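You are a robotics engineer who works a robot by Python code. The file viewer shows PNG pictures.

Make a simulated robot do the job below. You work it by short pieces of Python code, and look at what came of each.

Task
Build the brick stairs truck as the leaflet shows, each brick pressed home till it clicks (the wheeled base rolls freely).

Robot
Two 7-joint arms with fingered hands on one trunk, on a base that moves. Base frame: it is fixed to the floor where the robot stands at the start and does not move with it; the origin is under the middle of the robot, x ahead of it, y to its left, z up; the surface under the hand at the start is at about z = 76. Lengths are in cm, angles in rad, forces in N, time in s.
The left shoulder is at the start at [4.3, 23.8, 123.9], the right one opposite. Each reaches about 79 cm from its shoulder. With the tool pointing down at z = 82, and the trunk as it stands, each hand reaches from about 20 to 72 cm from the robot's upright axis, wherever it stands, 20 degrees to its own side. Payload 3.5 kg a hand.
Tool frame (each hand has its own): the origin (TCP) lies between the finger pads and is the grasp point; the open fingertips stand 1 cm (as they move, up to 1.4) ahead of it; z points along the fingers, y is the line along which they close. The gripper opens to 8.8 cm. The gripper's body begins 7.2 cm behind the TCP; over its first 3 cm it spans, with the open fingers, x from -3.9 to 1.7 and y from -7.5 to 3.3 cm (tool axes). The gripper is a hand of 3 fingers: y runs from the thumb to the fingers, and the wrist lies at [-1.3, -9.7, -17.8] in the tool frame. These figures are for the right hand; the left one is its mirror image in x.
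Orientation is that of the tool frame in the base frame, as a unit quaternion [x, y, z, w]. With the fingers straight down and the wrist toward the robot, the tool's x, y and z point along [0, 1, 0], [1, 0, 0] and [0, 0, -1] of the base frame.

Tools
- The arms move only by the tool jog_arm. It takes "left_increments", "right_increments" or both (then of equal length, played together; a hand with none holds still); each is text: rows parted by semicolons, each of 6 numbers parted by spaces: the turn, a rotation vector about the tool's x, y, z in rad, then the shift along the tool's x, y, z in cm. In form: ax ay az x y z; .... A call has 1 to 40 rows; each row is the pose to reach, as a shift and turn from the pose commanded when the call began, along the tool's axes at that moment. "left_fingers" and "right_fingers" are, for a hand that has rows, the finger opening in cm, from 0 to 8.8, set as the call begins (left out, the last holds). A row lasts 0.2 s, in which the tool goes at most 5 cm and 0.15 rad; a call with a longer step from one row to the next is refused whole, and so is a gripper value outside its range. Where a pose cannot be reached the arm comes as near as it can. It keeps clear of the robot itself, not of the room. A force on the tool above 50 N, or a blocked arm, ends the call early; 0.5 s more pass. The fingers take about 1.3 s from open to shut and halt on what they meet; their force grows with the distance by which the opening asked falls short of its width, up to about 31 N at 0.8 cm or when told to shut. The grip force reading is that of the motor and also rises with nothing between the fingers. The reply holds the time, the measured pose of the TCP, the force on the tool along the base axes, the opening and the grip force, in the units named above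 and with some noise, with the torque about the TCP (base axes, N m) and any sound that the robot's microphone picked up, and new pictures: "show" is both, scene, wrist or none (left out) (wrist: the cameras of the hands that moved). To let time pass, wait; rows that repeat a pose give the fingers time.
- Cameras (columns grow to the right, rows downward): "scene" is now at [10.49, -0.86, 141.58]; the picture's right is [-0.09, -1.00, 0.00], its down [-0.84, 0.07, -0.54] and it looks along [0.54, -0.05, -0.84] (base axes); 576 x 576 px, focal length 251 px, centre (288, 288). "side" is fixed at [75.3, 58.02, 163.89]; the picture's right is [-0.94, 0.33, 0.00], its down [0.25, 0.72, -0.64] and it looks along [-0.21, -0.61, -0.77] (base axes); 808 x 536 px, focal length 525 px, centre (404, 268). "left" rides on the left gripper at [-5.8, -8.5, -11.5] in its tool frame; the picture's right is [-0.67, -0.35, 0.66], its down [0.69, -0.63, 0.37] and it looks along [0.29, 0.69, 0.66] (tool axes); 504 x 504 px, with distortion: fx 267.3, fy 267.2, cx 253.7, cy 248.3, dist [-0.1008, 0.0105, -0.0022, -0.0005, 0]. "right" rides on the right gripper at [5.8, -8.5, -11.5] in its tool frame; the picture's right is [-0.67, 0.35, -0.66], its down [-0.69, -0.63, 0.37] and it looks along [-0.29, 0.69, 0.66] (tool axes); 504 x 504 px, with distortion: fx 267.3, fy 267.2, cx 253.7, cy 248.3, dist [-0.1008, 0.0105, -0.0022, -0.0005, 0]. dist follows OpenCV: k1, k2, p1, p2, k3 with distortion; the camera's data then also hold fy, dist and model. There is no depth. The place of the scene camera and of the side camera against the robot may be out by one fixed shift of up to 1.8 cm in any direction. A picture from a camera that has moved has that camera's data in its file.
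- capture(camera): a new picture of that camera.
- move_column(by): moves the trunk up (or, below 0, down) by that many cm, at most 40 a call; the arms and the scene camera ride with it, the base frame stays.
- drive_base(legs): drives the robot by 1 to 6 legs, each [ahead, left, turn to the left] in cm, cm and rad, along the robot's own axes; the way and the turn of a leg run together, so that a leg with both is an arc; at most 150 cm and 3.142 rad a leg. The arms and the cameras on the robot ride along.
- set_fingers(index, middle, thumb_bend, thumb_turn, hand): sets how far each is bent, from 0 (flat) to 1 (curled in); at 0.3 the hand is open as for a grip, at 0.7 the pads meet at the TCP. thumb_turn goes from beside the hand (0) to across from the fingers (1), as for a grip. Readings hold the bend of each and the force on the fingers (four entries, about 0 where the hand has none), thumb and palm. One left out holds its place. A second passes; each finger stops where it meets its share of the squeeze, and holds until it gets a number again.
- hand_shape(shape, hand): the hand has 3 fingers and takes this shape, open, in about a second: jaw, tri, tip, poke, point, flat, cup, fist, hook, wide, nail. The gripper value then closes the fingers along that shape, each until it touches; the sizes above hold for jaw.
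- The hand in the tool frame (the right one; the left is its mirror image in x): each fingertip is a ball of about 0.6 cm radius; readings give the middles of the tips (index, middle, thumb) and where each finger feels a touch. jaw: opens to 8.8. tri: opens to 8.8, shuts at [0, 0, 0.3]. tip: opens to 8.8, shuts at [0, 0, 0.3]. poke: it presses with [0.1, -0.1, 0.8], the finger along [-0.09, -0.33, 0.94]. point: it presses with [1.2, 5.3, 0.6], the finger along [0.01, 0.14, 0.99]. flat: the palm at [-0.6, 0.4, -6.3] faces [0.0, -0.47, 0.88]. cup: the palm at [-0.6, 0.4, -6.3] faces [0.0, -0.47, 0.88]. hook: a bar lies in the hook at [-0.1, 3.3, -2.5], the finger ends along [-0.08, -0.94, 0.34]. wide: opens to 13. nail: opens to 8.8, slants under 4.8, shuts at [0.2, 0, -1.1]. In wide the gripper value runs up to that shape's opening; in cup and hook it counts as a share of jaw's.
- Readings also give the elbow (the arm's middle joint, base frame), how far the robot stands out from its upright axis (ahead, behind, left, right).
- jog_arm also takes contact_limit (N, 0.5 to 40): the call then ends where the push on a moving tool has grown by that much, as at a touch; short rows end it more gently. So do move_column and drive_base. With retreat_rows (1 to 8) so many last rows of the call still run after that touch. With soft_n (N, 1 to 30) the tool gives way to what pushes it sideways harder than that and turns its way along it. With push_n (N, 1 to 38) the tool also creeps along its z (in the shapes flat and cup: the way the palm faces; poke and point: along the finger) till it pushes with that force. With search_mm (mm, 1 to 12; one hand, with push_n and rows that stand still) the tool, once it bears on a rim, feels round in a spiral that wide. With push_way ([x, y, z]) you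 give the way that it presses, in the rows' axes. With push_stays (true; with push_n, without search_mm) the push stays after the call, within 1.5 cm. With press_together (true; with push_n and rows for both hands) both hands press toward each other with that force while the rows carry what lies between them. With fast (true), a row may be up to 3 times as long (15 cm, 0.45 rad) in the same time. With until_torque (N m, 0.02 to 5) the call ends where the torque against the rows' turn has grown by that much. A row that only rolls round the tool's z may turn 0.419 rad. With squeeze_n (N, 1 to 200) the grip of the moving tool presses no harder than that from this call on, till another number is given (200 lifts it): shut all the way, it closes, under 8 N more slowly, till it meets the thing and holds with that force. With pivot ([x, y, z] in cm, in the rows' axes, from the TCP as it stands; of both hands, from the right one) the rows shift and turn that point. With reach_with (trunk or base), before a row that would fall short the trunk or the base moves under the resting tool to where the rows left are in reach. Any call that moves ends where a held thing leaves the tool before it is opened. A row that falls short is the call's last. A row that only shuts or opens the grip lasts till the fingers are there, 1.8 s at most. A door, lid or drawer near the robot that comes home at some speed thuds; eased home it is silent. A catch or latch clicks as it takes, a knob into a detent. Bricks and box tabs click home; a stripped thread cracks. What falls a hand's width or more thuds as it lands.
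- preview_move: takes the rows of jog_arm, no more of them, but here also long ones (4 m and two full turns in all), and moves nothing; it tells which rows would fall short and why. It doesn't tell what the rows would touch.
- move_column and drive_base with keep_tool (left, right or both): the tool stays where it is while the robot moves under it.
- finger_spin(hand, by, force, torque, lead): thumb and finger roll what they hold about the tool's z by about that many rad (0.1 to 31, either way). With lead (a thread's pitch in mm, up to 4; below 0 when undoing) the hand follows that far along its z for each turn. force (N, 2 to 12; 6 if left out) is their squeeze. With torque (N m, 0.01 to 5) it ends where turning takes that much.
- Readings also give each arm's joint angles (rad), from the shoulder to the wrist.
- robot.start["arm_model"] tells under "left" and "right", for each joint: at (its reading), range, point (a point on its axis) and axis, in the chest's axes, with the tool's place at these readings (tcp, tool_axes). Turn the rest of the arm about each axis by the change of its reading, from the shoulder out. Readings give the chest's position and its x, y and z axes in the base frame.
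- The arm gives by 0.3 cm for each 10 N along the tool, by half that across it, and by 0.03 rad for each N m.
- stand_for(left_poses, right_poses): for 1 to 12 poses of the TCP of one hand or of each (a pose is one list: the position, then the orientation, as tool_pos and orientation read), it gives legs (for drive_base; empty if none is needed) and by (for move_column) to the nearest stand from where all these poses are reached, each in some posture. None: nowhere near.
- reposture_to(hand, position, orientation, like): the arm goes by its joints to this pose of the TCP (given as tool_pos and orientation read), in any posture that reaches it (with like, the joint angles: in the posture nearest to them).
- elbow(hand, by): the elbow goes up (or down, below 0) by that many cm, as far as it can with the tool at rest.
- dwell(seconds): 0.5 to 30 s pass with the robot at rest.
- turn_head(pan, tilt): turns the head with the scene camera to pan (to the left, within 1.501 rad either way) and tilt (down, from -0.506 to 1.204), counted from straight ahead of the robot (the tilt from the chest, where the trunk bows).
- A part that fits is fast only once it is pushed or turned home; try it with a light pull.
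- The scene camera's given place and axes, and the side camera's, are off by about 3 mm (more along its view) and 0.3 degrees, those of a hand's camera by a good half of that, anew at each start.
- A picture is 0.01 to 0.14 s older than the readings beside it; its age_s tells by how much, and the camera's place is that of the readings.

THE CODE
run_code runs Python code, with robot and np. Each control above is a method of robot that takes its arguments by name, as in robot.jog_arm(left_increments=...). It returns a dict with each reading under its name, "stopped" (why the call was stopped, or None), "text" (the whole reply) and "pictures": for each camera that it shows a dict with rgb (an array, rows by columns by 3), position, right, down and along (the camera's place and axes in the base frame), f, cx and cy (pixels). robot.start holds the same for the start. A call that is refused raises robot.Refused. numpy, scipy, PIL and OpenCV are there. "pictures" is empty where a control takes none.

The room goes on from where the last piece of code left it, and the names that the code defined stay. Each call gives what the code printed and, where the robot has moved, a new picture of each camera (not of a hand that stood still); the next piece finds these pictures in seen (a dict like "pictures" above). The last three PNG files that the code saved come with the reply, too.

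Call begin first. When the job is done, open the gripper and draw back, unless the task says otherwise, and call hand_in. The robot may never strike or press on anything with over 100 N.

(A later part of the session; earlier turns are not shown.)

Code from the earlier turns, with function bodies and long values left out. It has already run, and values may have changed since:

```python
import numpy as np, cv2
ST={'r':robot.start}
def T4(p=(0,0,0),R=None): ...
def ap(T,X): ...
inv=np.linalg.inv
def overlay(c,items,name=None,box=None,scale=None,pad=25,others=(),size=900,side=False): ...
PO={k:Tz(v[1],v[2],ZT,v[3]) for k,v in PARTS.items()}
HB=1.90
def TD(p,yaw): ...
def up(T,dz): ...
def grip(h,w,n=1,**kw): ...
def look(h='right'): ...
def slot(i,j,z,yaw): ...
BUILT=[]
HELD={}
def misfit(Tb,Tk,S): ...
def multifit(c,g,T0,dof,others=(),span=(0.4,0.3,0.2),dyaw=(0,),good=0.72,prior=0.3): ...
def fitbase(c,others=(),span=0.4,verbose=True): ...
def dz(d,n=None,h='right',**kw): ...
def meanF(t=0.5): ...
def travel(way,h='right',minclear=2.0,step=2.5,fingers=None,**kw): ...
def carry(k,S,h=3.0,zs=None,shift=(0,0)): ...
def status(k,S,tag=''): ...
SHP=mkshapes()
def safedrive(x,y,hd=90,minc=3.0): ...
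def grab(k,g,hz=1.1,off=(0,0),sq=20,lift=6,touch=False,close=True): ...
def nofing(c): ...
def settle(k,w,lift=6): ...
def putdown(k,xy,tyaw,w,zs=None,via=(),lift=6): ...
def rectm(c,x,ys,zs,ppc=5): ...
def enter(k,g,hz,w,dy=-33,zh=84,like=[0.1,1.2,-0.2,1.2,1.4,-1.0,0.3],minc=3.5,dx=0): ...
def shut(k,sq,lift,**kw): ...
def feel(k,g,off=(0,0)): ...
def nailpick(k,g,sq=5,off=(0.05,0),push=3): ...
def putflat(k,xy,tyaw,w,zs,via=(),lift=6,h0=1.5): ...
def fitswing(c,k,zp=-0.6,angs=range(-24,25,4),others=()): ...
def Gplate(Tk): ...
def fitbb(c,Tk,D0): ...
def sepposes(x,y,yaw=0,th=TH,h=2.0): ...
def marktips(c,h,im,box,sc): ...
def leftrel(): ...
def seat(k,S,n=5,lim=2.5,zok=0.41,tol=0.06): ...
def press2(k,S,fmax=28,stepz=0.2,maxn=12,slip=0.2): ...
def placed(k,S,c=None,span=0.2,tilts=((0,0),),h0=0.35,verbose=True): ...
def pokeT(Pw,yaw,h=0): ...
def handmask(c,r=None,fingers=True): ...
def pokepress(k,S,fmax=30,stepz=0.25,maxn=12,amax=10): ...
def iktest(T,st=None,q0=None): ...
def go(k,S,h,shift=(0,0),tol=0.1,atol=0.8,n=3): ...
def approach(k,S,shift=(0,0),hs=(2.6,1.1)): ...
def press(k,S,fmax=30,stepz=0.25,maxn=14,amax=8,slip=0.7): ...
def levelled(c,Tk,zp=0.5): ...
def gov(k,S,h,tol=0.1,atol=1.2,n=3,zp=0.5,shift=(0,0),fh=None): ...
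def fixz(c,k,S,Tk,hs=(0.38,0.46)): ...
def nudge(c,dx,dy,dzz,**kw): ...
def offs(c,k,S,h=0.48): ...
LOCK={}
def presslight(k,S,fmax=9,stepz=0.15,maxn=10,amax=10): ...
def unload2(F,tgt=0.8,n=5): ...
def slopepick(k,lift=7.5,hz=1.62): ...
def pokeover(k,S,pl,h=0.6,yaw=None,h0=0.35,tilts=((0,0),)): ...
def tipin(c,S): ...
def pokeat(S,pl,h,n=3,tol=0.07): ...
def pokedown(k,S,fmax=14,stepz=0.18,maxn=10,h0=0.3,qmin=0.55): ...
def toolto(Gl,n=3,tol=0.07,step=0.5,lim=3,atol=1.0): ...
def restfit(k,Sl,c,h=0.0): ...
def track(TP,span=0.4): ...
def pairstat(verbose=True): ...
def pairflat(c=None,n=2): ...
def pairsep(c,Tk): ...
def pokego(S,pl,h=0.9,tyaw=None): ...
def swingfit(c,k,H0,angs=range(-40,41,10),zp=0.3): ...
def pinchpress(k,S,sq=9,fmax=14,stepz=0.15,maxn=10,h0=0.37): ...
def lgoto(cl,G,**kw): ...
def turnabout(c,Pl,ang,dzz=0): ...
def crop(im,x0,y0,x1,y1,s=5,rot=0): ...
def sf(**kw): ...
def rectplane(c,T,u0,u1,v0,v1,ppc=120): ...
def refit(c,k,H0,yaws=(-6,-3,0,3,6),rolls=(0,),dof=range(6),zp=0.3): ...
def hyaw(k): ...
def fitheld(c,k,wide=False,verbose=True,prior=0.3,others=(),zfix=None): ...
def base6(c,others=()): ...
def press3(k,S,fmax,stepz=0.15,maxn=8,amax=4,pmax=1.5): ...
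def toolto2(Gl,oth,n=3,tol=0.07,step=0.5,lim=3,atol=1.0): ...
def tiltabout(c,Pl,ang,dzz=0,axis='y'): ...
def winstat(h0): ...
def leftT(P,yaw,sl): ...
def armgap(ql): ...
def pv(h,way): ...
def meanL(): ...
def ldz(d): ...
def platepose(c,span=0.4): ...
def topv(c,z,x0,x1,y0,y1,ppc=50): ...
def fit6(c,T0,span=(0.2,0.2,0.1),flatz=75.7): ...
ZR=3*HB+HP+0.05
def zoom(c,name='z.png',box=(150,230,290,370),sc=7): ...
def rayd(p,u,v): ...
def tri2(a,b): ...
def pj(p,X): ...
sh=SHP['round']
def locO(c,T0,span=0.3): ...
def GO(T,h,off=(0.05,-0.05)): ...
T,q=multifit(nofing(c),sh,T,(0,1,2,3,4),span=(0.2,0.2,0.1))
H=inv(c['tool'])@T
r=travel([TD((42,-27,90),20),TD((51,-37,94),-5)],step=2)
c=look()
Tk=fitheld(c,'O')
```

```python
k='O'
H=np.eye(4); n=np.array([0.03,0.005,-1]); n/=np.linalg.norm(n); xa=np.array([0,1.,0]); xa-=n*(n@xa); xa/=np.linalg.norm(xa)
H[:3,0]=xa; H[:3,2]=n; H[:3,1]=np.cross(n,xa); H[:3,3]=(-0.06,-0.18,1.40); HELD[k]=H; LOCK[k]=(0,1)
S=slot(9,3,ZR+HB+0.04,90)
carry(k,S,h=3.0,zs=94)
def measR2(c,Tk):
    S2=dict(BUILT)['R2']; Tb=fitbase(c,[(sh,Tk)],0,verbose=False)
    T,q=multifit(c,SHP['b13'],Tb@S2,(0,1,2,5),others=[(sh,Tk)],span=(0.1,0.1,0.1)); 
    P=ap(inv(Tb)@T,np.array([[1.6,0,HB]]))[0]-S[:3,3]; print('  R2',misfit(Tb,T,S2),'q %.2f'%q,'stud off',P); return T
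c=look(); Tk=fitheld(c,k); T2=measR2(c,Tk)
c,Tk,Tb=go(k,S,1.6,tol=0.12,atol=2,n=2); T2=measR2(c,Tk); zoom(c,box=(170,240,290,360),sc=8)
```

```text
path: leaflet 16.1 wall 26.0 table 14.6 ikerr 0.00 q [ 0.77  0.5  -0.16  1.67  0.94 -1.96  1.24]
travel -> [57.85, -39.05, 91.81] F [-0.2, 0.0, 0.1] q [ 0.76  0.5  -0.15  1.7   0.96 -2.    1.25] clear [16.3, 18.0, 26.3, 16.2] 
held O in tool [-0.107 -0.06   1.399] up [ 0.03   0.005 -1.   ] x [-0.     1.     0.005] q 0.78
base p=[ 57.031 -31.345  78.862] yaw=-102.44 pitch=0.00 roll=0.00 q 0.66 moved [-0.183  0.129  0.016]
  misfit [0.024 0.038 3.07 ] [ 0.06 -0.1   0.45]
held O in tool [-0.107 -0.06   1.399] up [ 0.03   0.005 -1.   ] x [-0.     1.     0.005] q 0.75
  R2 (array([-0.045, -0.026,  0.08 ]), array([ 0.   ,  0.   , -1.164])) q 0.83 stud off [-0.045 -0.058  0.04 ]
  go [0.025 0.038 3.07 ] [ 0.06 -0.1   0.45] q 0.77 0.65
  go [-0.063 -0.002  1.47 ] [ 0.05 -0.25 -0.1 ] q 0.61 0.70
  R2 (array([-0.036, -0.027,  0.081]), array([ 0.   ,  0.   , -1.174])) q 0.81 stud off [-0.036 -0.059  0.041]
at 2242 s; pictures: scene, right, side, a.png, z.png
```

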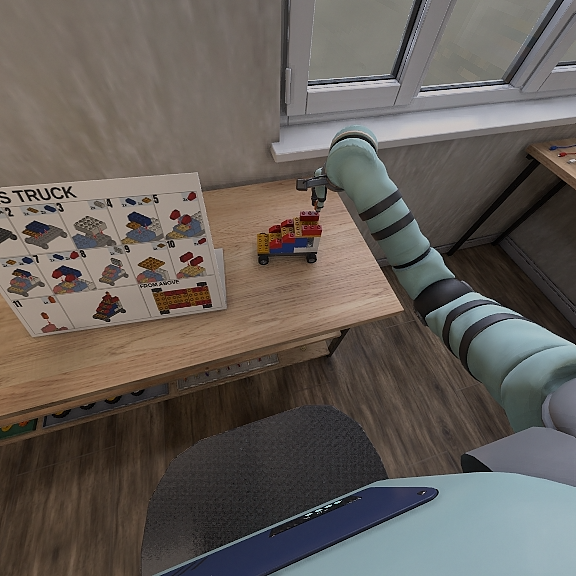

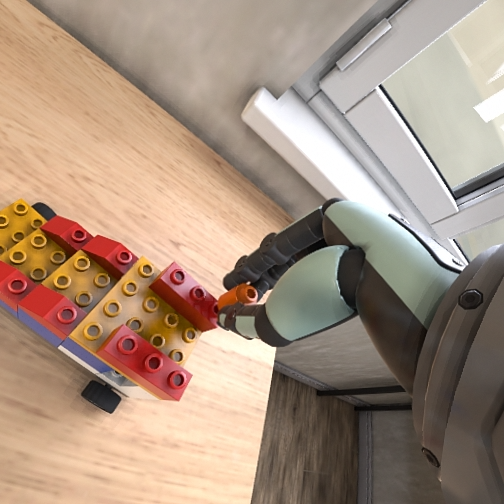

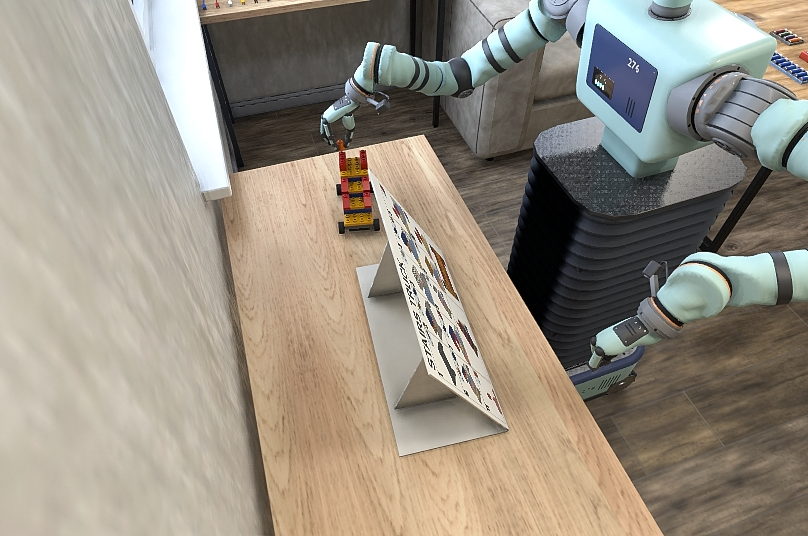

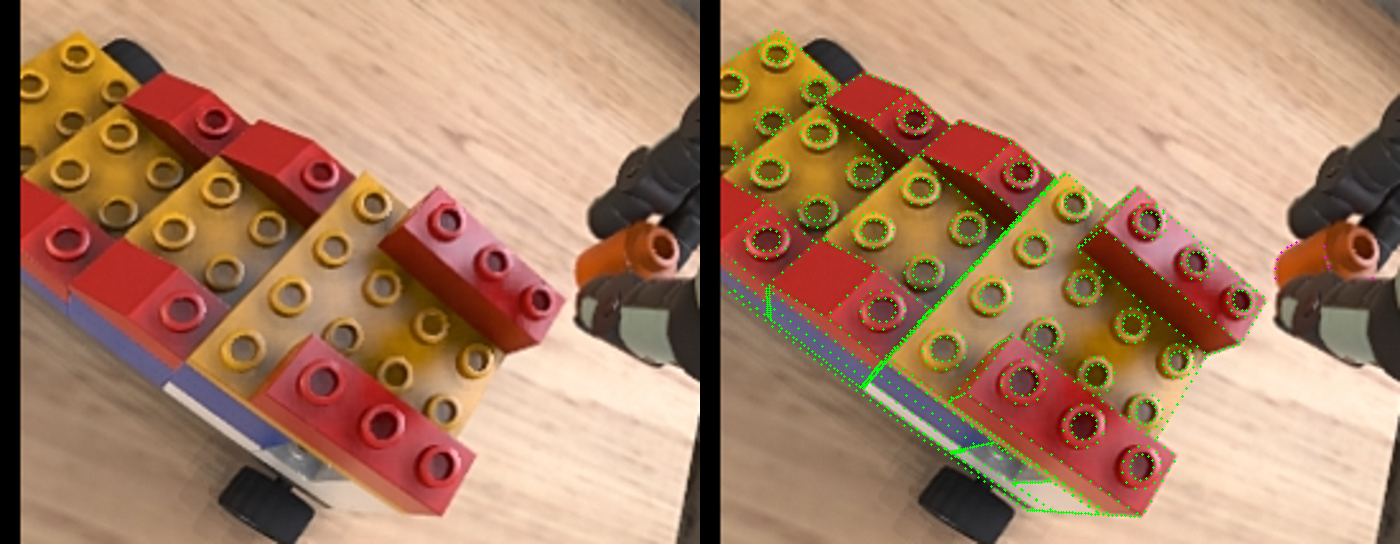

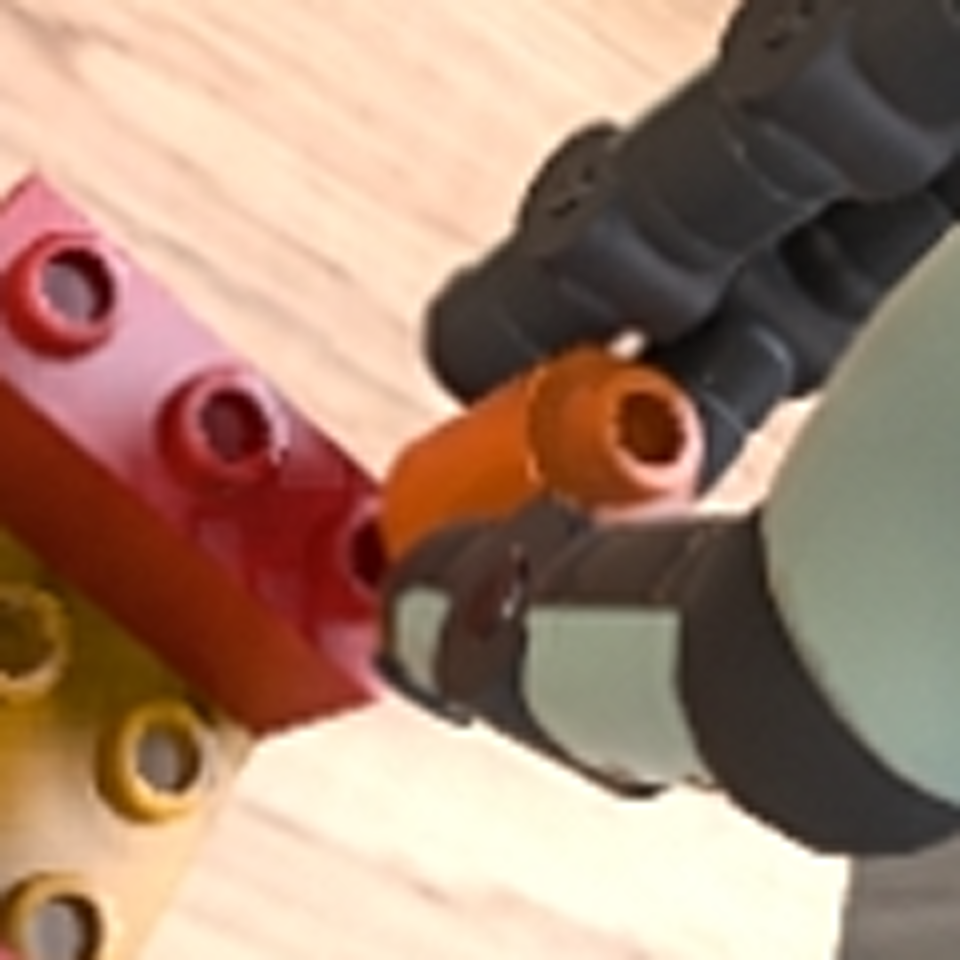

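```python
S=T4((-0.04,-0.058,0.04))@slot(9,3,ZR+HB+0.04,90)
def fitO(n=4,dof=(0,1,2,3,4),pr=True):
    Hs=[]
    for i in range(n):
        c=look(); T,q=multifit(nofing(c),sh,c['tool']@HELD['O'],dof,span=(0.1,0.1,0.0)); H=inv(c['tool'])@T; Hs.append(H)
        if pr: print('   ',H[:3,3],H[:3,2],'q %.2f'%q)
    p=np.mean([H[:3,3] for H in Hs],0); nn=np.mean([H[:3,2] for H in Hs],0); nn/=np.linalg.norm(nn)
    xa=np.array([0,1.,0]); xa-=nn*(nn@xa); xa/=np.linalg.norm(xa); H=np.eye(4); H[:3,0]=xa; H[:3,2]=nn; H[:3,1]=np.cross(nn,xa); H[:3,3]=p
    return c,H
c,H=fitO(5); print(H[:3,3],H[:3,2], ST['r'].get('right_touch'),ST['r']['right_fingertips'])
overlay(nofing(c),[(sh,c['tool']@H)],name='o.png',side=True,pad=20)
```

```text
[-0.345  0.097  1.817] [ 0.059  0.035 -0.998] q 0.89
    [-0.339  0.084  1.802] [ 0.06   0.035 -0.998] q 0.88
    [-0.343  0.087  1.805] [ 0.061  0.035 -0.998] q 0.89
    [-0.323  0.051  1.759] [ 0.062  0.034 -0.998] q 0.84
    [-0.323  0.05   1.763] [ 0.06   0.037 -0.998] q 0.80
[-0.335  0.074  1.789] [ 0.061  0.035 -0.998] [[0.45, 0.41, 0.38], [-0.45, 0.61, 0.31], [0.03, -0.92, 0.33]] [[0.82, 0.67, 0.53], [-0.62, 0.96, 0.3], [-0.04, -1.35, 0.33]]
at 2242 s; pictures: o.png
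```

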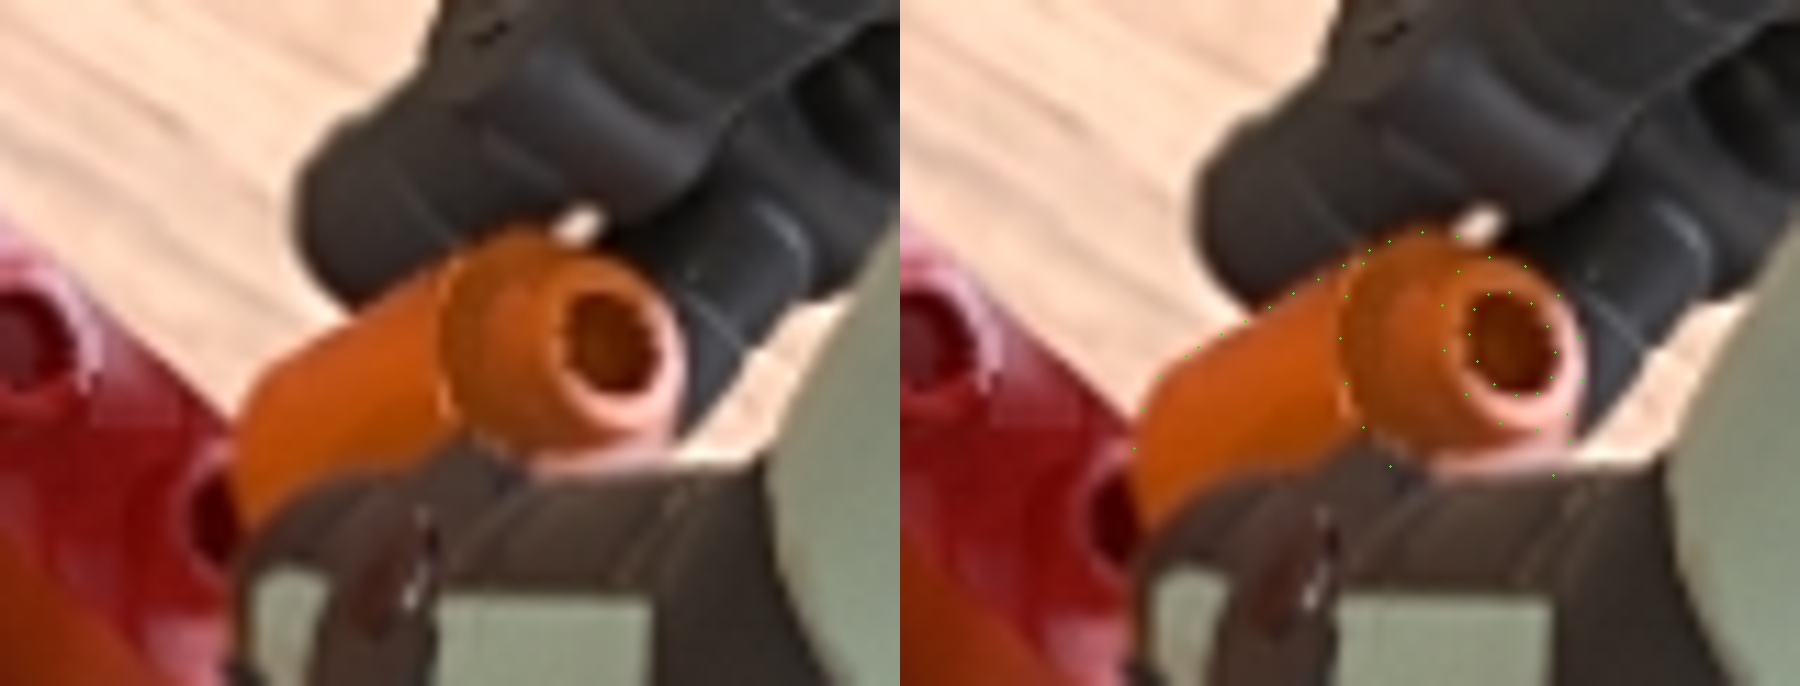

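```python
print(HELD['O'][:3,3])
c,H=fitO(3,dof=(0,1,3,4)); print(H[:3,3],H[:3,2])
tt=[]
for i in range(8):
    r=robot.dwell(seconds=0.5); 
    if all(t is not None for t in r['right_touch']): tt.append(r['right_touch'])
tt=np.mean(tt,0); print(tt)
from scipy.optimize import least_squares
s_=least_squares(lambda p:np.linalg.norm(tt[:,:2]-p[:2],axis=1)-p[2],[0,0,0.76]); print('circle',s_.x)
```

```text
[-0.083 -0.19   1.399]
    [-0.173 -0.226  1.396] [ 0.081  0.028 -0.996] q 0.78
    [-0.171 -0.233  1.396] [ 0.08   0.031 -0.996] q 0.76
    [-0.17  -0.233  1.396] [ 0.08   0.031 -0.996] q 0.76
[-0.171 -0.231  1.396] [ 0.08   0.03  -0.996]
[[ 0.575  0.396  0.391]
 [-0.484  0.604  0.31 ]
 [ 0.    -0.795  0.311]]
circle [-0.059 -0.032  0.765]
at 2246 s; pictures: scene, side
```

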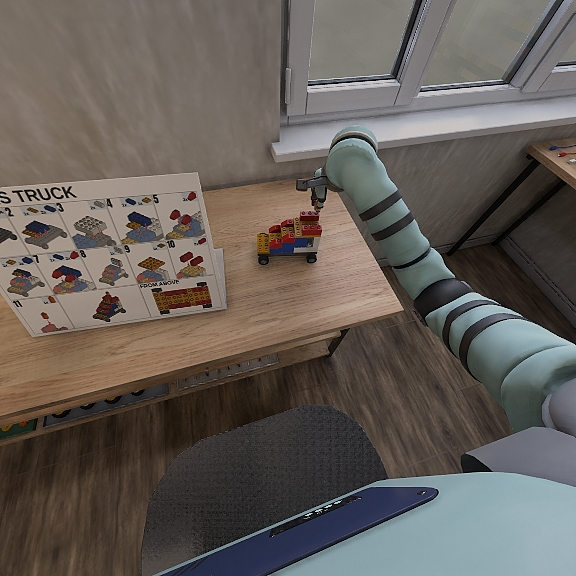

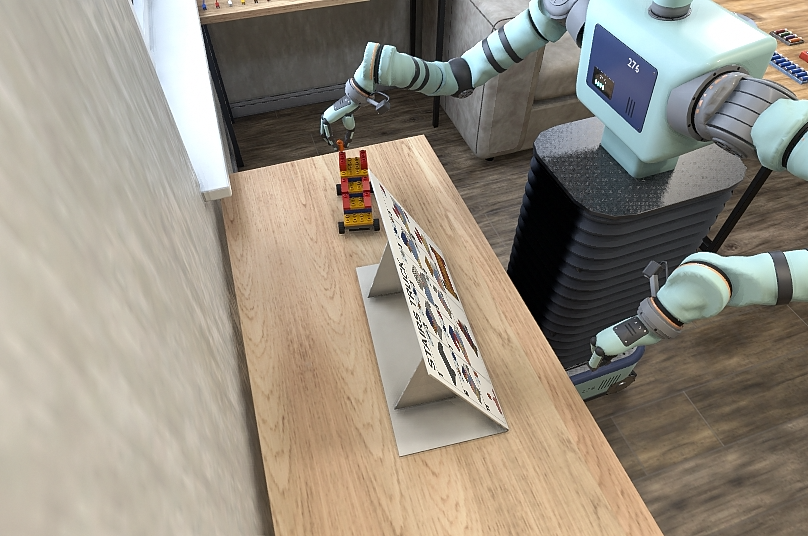

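```python
def mkH(p,u):
    nn=np.array([u[0],u[1],-np.sqrt(1-u[0]**2-u[1]**2)]); xa=np.array([0,1.,0]); xa-=nn*(nn@xa); xa/=np.linalg.norm(xa); H=np.eye(4); H[:3,0]=xa; H[:3,2]=nn; H[:3,1]=np.cross(nn,xa); H[:3,3]=p; return H
HELD[k]=mkH((-0.18,-0.14,1.5),(0.055,0.025))
c,Tk,Tb=go(k,S,0.85,tol=0.06,atol=1.5,n=3)
r=dz(0.7,12,contact_limit=1.5); F=meanF()
c,Tk,dp,da=status(k,S,'seat'); print(ST['r'].get('right_touch'))
c,H=fitO(2); c,H=fitO(2,dof=(0,1,3,4))
overlay(nofing(c),[(sh,c['tool']@H)],name='o.png',side=True,pad=25)
```

```text
go [0.073 0.152 1.267] [-1.1  -1.68 -0.11] q 0.76 0.67
  go [-0.038  0.03   0.793] [-0.33  0.33 -0.18] q 0.75 0.68
  >> ["stopped in row 10 (right hand): the force on the tool changed by as much as was asked; the commanded pose now lies on the row's line, as far along as the tool got"]
  F [0.21, 0.48, 1.01] M [-0.01, 0.04, 0.03] fingers [4.7, 3.0, 0.1, 0.0, 5.6, 0.1] 
   seat misfit [0.067 0.099 0.44 ] [-0.16  0.4  -0.14] held [-0.213 -0.042  1.528] q 0.74 0.69
[[0.5, 0.45, 0.43], [-0.47, 0.62, 0.35], [0.01, -0.81, 0.31]]
    [-0.225 -0.008  1.67 ] [ 0.025  0.065 -0.998] q 0.78
    [-0.22  -0.019  1.653] [ 0.026  0.064 -0.998] q 0.78
    [-0.17  -0.12   1.529] [ 0.032  0.065 -0.997] q 0.84
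    [-0.17  -0.118  1.529] [ 0.031  0.064 -0.997] q 0.83
at 2251 s; pictures: scene, right, side, o.png
```

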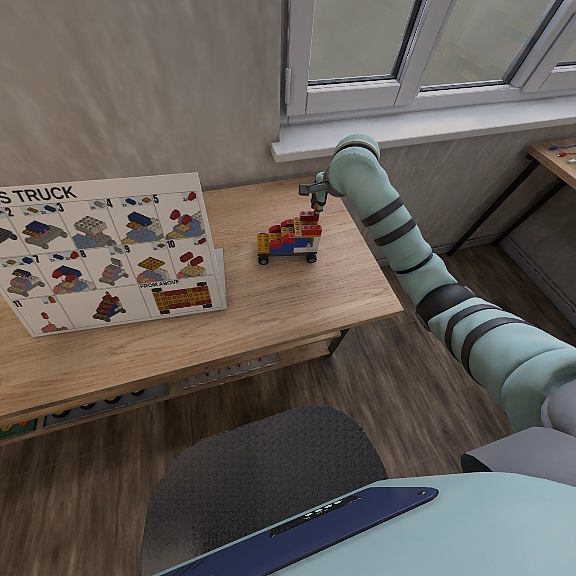

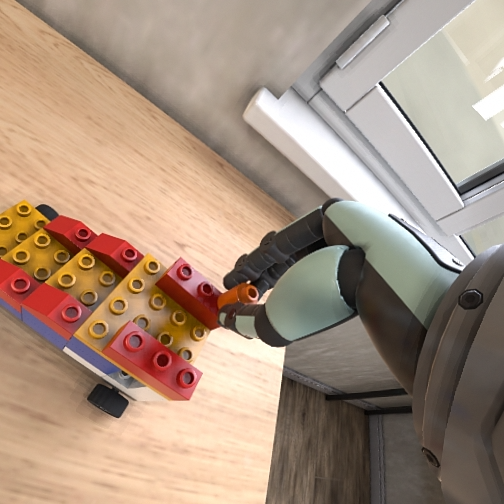

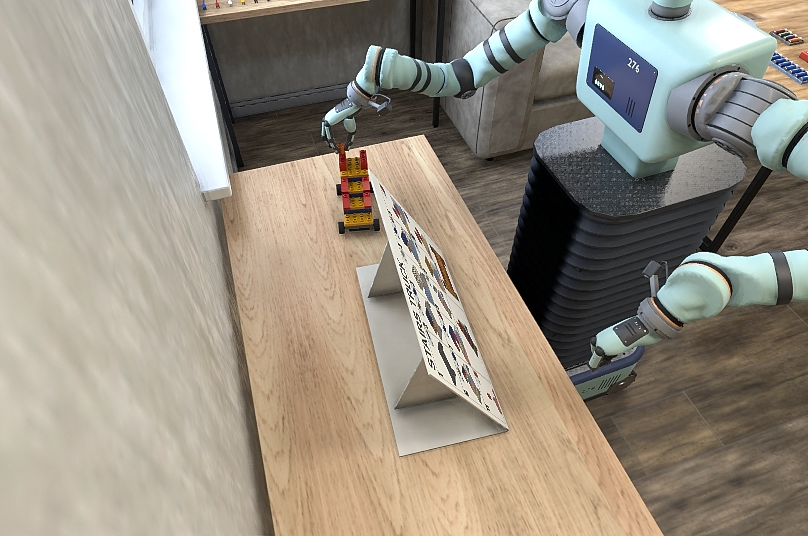

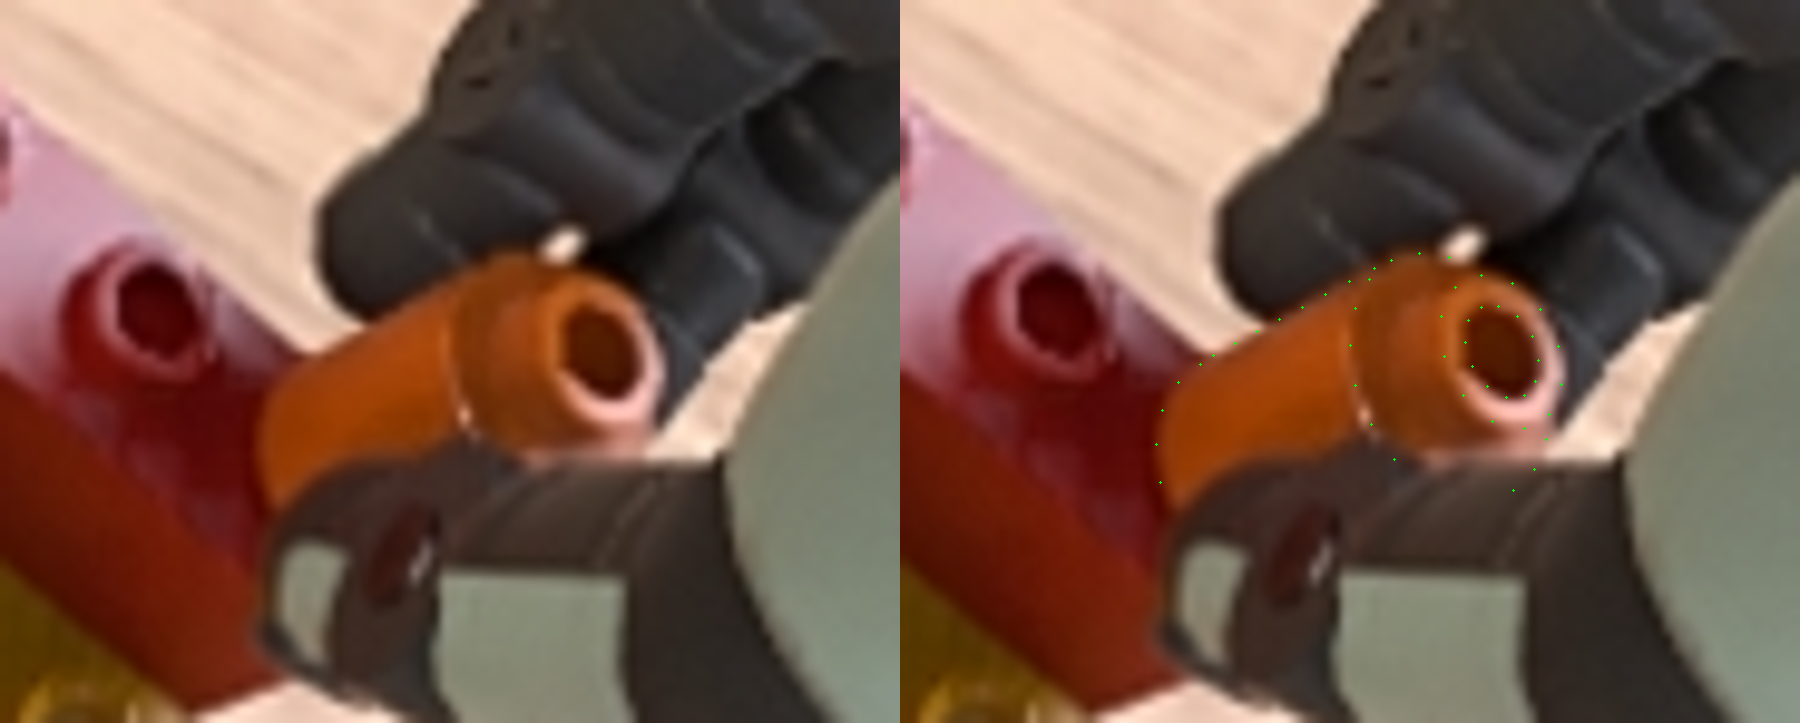

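```python
HELD[k]=H; LOCK[k]=(0,1,3,4)
c,Tk,dp,da=status(k,S,'seat')
ok,F=presslight(k,S,fmax=3.3,stepz=0.08,maxn=6,amax=7); print(ok,F); c=look(); zoom(c,box=(170,240,290,360),sc=8)
```

```text
seat misfit [0.028 0.026 0.441] [-2.33  1.65 -0.07] held [-0.173 -0.116  1.529] q 0.83 0.69
  F [0.04, 0.05, 0.79] M [0.01, 0.07, -0.01] fingers [4.7, 3.1, 0.0, 0.0, 5.7, 0.0] 
    misfit [0.028 0.028 0.44 ] [-2.35  1.57 -0.07] held [-0.175 -0.115  1.529] q 0.80 0.68
       0.62 [[0.52, 0.51, 0.46], [-0.61, 0.58, 0.22], [0.05, -0.8, 0.31]]
  F [1.31, -0.13, 2.9] M [0.04, 0.0, 0.01] fingers [5.2, 3.6, 0.1, 0.0, 5.6, 0.0] 
    misfit [0.039 0.055 0.401] [-2.22  2.23 -0.08] held [-0.186 -0.066  1.531] q 0.82 0.68
       0.62 [[0.5, 0.49, 0.4], [-0.48, 0.62, 0.27], [0.02, -0.83, 0.31]]
  F [0.83, -0.34, 2.8] M [-0.04, 0.01, 0.02] fingers [5.0, 3.8, 0.0, 0.0, 5.7, 0.0] 
    misfit [0.038 0.048 0.4  ] [-2.42  2.3  -0.08] held [-0.186 -0.072  1.531] q 0.82 0.69
       0.62 [[0.49, 0.49, 0.37], [-0.48, 0.55, 0.32], [0.03, -0.75, 0.38]]
  F [0.96, -0.22, 4.97] M [0.05, 0.02, 0.04] fingers [5.2, 3.9, 0.0, 0.1, 5.9, 0.0] 
    misfit [0.049 0.076 0.359] [-2.75  3.13 -0.08] held [-0.185 -0.047  1.533] q 0.90 0.70
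       0.62 [[0.52, 0.47, 0.42], [-0.43, 0.68, 0.34], [0.03, -0.73, 0.25]]
False [ 0.96 -0.22  4.97]
at 2256 s; pictures: scene, side, z.png
```

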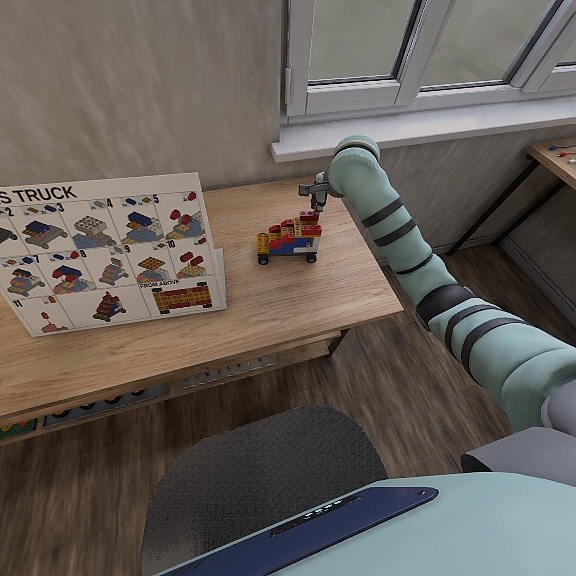

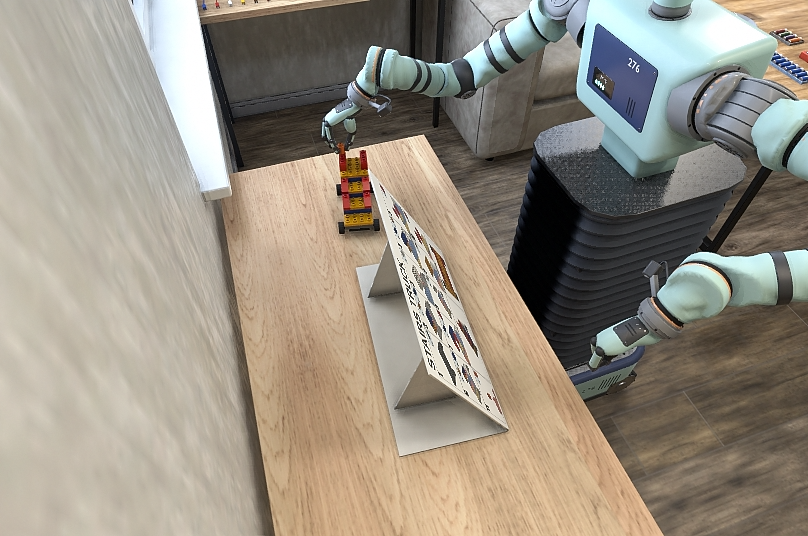

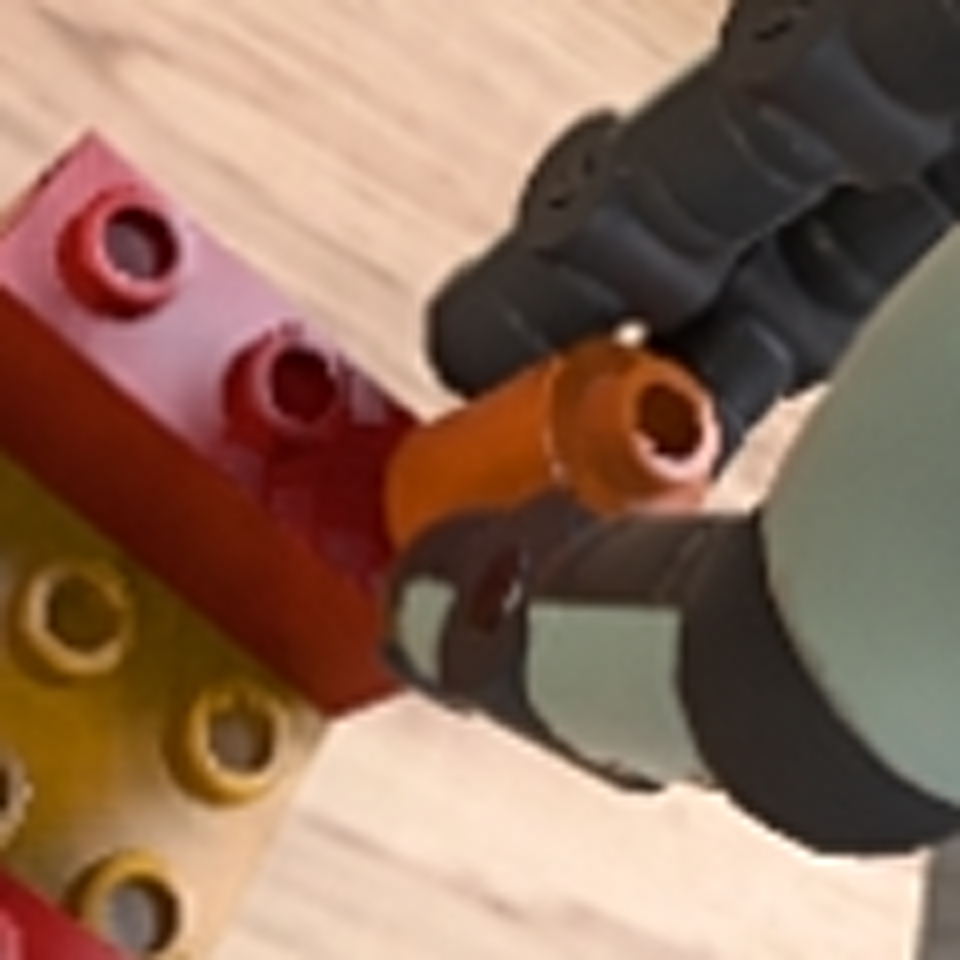

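```python
F=unload2(F,tgt=0.8); dz(-0.25,2)
HELD[k][2,3]=1.5
c,H=fitO(2); c,H=fitO(2,dof=(0,1,3,4)); HELD[k]=H
S0=S.copy(); S=T4((-0.04,-0.05,0))@S0
c,Tk,Tb=go(k,S,0.72,tol=0.04,atol=1.2,n=4)
r=dz(0.55,11,contact_limit=1.5); F=meanF()
c,Tk,dp,da=status(k,S0,'seat'); print(ST['r'].get('right_touch'))
```

```text
F [0.69, -0.51, 1.82] M [0.05, -0.02, -0.01] fingers [4.9, 3.7, 0.0, 0.0, 5.7, 0.0] 
  F [0.43, 0.03, 2.06] M [0.04, -0.01, -0.02] fingers [4.9, 3.5, 0.0, 0.1, 5.8, 0.0] 
  F [-0.07, 0.02, 1.61] M [0.0, 0.01, 0.0] fingers [4.8, 3.6, 0.0, 0.1, 5.9, 0.0] 
  F [-0.01, -0.42, 0.63] M [0.01, 0.0, 0.01] fingers [4.6, 3.4, 0.0, 0.0, 5.5, 0.0] 
    [-0.272  0.033  1.718] [ 0.032  0.06  -0.998] q 0.85
    [-0.282  0.045  1.737] [ 0.033  0.062 -0.998] q 0.83
    [-0.181 -0.135  1.494] [ 0.044  0.054 -0.998] q 0.77
    [-0.179 -0.137  1.494] [ 0.044  0.055 -0.998] q 0.77
  go [0.079 0.073 0.701] [-1.98  1.08 -0.1 ] q 0.77 0.69
  go [-0.074 -0.058  0.78 ] [ 0.11 -0.15 -0.16] q 0.85 0.66
  go [0.048 0.028 0.687] [ 0.15 -0.22 -0.08] q 0.82 0.65
  go [0.059 0.008 0.753] [ 0.92 -0.45  0.4 ] q 0.84 0.69
  go [ 0.037 -0.018  0.712] [-0.66  0.23 -0.1 ] q 0.81 0.67
  >> ["stopped in row 10 (right hand): the force on the tool changed by as much as was asked; the commanded pose now lies on the row's line, as far along as the tool got"]
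  F [-0.48, -0.2, 1.02] M [-0.05, 0.02, -0.03] fingers [3.5, 2.7, 0.0, 0.1, 4.9, 0.0] 
   seat misfit [-0.031 -0.043  0.338] [ 0.58 -1.67 -0.08] held [-0.251 -0.116  1.503] q 0.84 0.67
[[0.47, 0.41, 0.41], [-0.5, 0.63, 0.25], [-0.06, -0.92, 0.28]]
at 2268 s; pictures: scene, side
```

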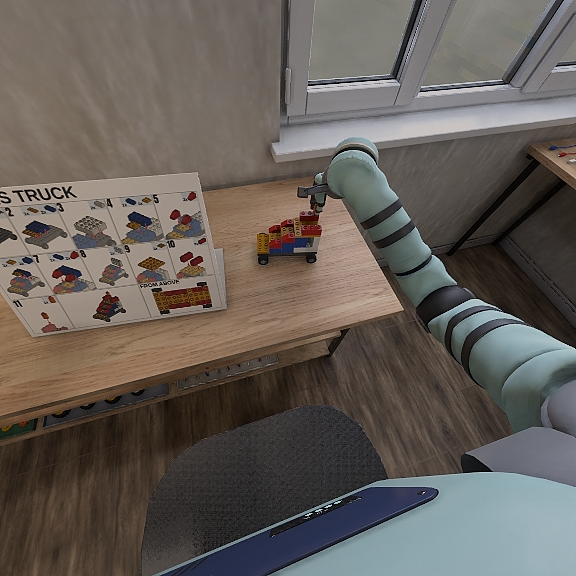

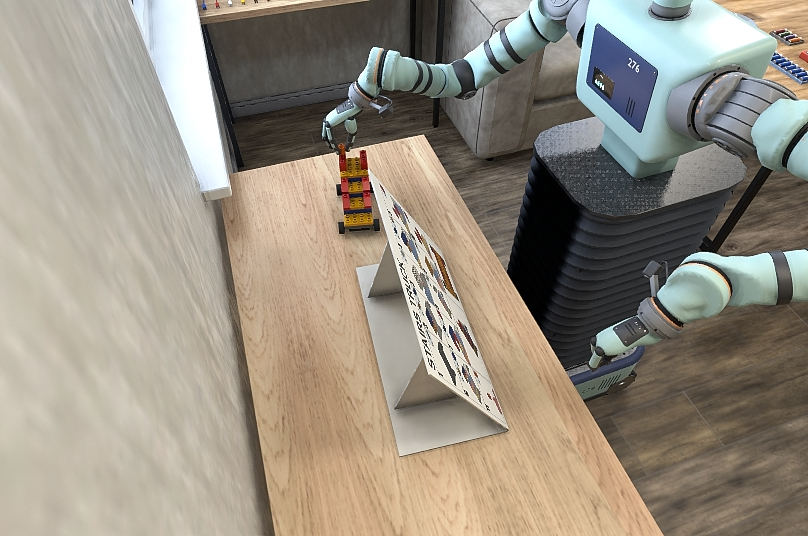

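```python
ok,F=presslight(k,S0,fmax=4.5,stepz=0.1,maxn=8,amax=7); print(ok,F); c=look(); zoom(c,box=(170,240,290,360),sc=8)
```

```text
F [-0.23, 0.06, 0.97] M [0.02, -0.02, 0.03] fingers [4.3, 2.0, 0.0, 0.1, 4.5, 0.1] 
    misfit [-0.035 -0.024  0.34 ] [ 0.14  0.32 -0.07] held [-0.238 -0.102  1.504] q 0.82 0.66
       0.6 [[0.49, 0.37, 0.42], [-0.49, 0.62, 0.25], [0.02, -0.86, 0.21]]
  F [-1.39, 0.46, 2.33] M [-0.02, 0.01, 0.0] fingers [4.1, 2.8, 0.1, 0.1, 6.5, 0.0] 
    misfit [-0.029 -0.028  0.292] [-1.82  0.96 -0.09] held [-0.244 -0.142  1.503] q 0.84 0.65
       0.53 [[0.49, 0.45, 0.41], [-0.49, 0.49, 0.29], [-0.01, -0.89, 0.3]]
  F [-1.45, 0.47, 3.8] M [0.0, 0.03, -0.04] fingers [3.6, 3.3, 0.0, 0.0, 6.8, 0.1] 
    misfit [-0.022 -0.005  0.152] [-0.93  0.19 -0.06] held [-0.278 -0.106  1.504] q 0.83 0.67
       0.48 [[0.5, 0.48, 0.37], [-0.6, 0.53, 0.24], [-0.05, -0.89, 0.28]]
  F [-0.12, 0.23, 3.64] M [-0.02, 0.03, -0.01] fingers [3.9, 3.6, 0.1, 0.0, 6.5, 0.1] 
    misfit [-0.028 -0.021  0.066] [-0.24  1.   -0.1 ] held [-0.272 -0.085  1.505] q 0.89 0.67
       0.45 [[0.54, 0.39, 0.32], [-0.53, 0.56, 0.31], [-0.14, -0.92, 0.32]]
  >> ['heard: click']
  F [-0.13, 0.09, 3.96] M [0.01, 0.0, 0.0] fingers [4.1, 3.9, 0.0, 0.1, 6.4, 0.1] 
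    misfit [-0.025 -0.013  0.018] [ 0.57  0.49 -0.1 ] held [-0.29  -0.042  1.506] q 0.87 0.67
       0.45 [[0.45, 0.41, 0.37], [-0.66, 0.67, 0.31], [-0.11, -0.73, 0.32]]
True [-0.13  0.09  3.96]
at 2275 s; pictures: scene, right, side, z.png
```

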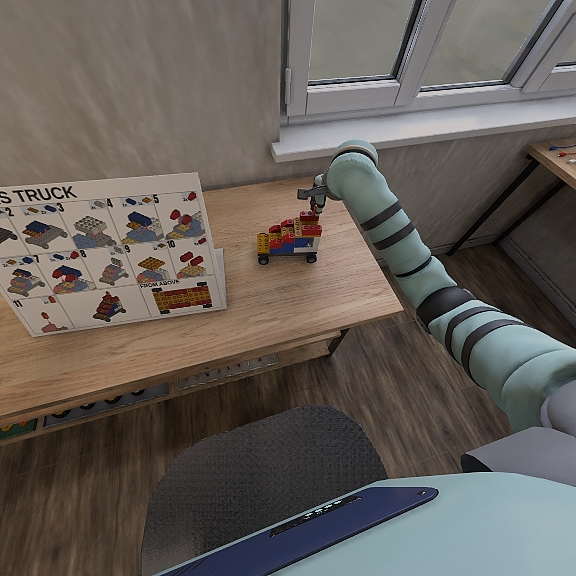

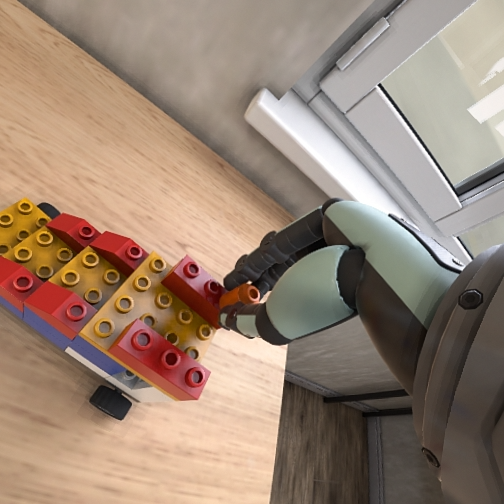

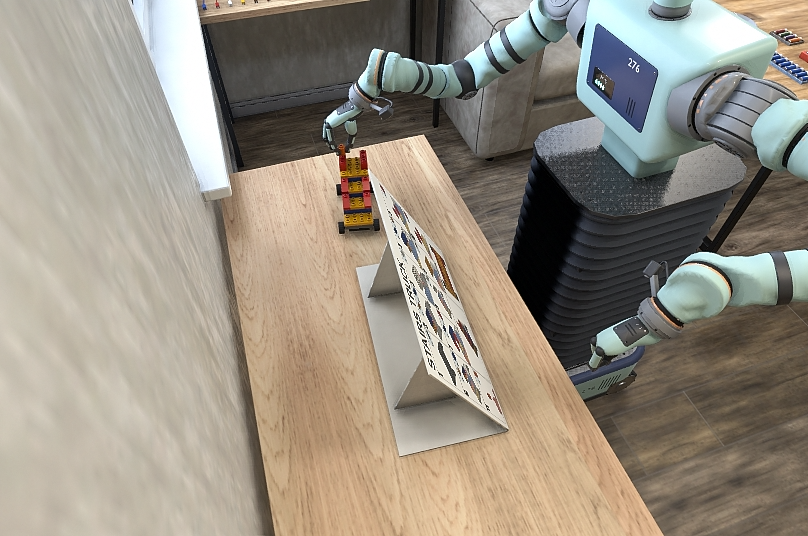

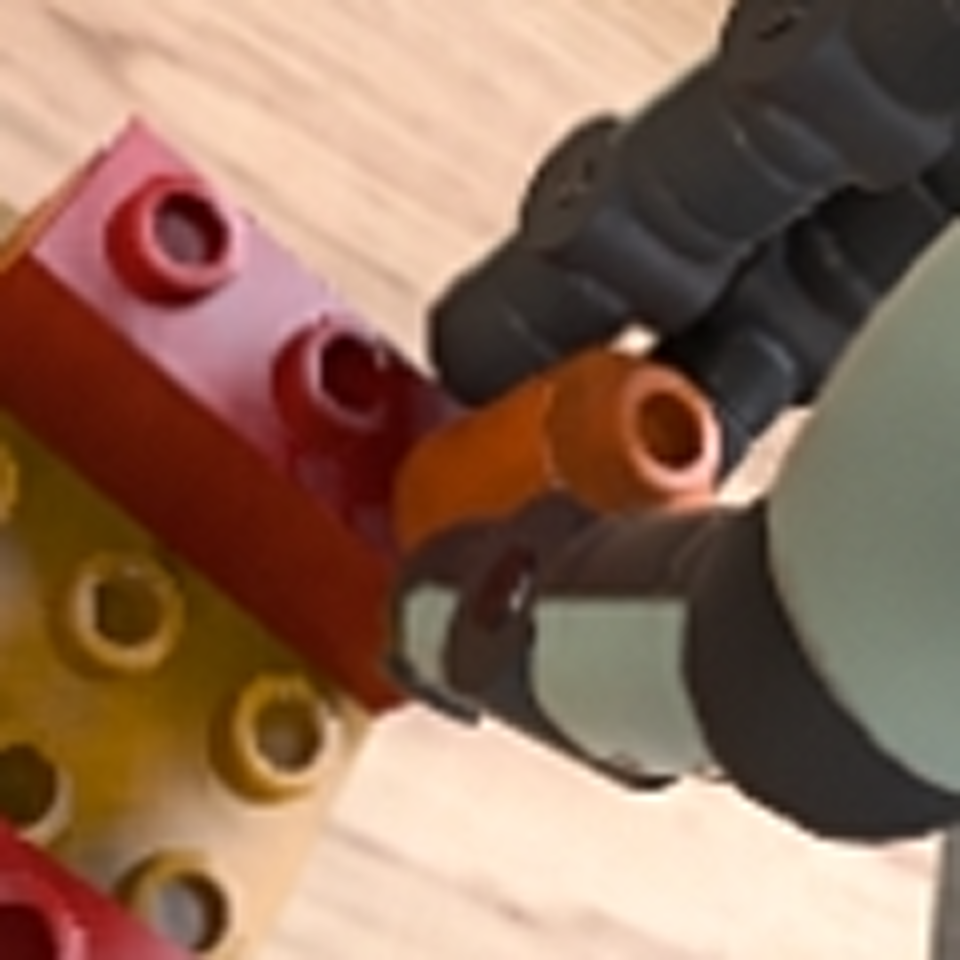

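```python
dz(-0.06,1); F=meanF()
grip('right',3.2,5); F=meanF()
dz(-4,6); c=look()
Tb=fitbase(c,[(sh,PO['base']@S0)],0.3)
T,q=multifit(c,sh,Tb@S0,(0,1,2,3,4),span=(0.1,0.1,0.1)); print(misfit(Tb,T,S0),q)
BUILT.append(('O',S0))
zoom(c,box=(0,170,300,440),sc=4)
```

```text
F [-0.91, 0.2, 3.56] M [0.02, -0.02, -0.01] fingers [3.7, 3.3, 0.1, 0.1, 6.9, 0.0] 
  F [-0.47, -0.34, 0.06] M [-0.02, 0.03, -0.03] fingers [0.1, 0.0, 0.1, 0.0, 0.1, 0.1] 
base p=[ 57.012 -31.544  79.053] yaw=-102.37 pitch=0.00 roll=0.00 q 0.71 moved [-0.122 -0.023  0.14 ]
(array([-0.053, -0.073,  0.207]), array([ 1.593, -0.804,  0.   ])) 0.8300756965246466
at 2281 s; pictures: scene, right, side, z.png
```

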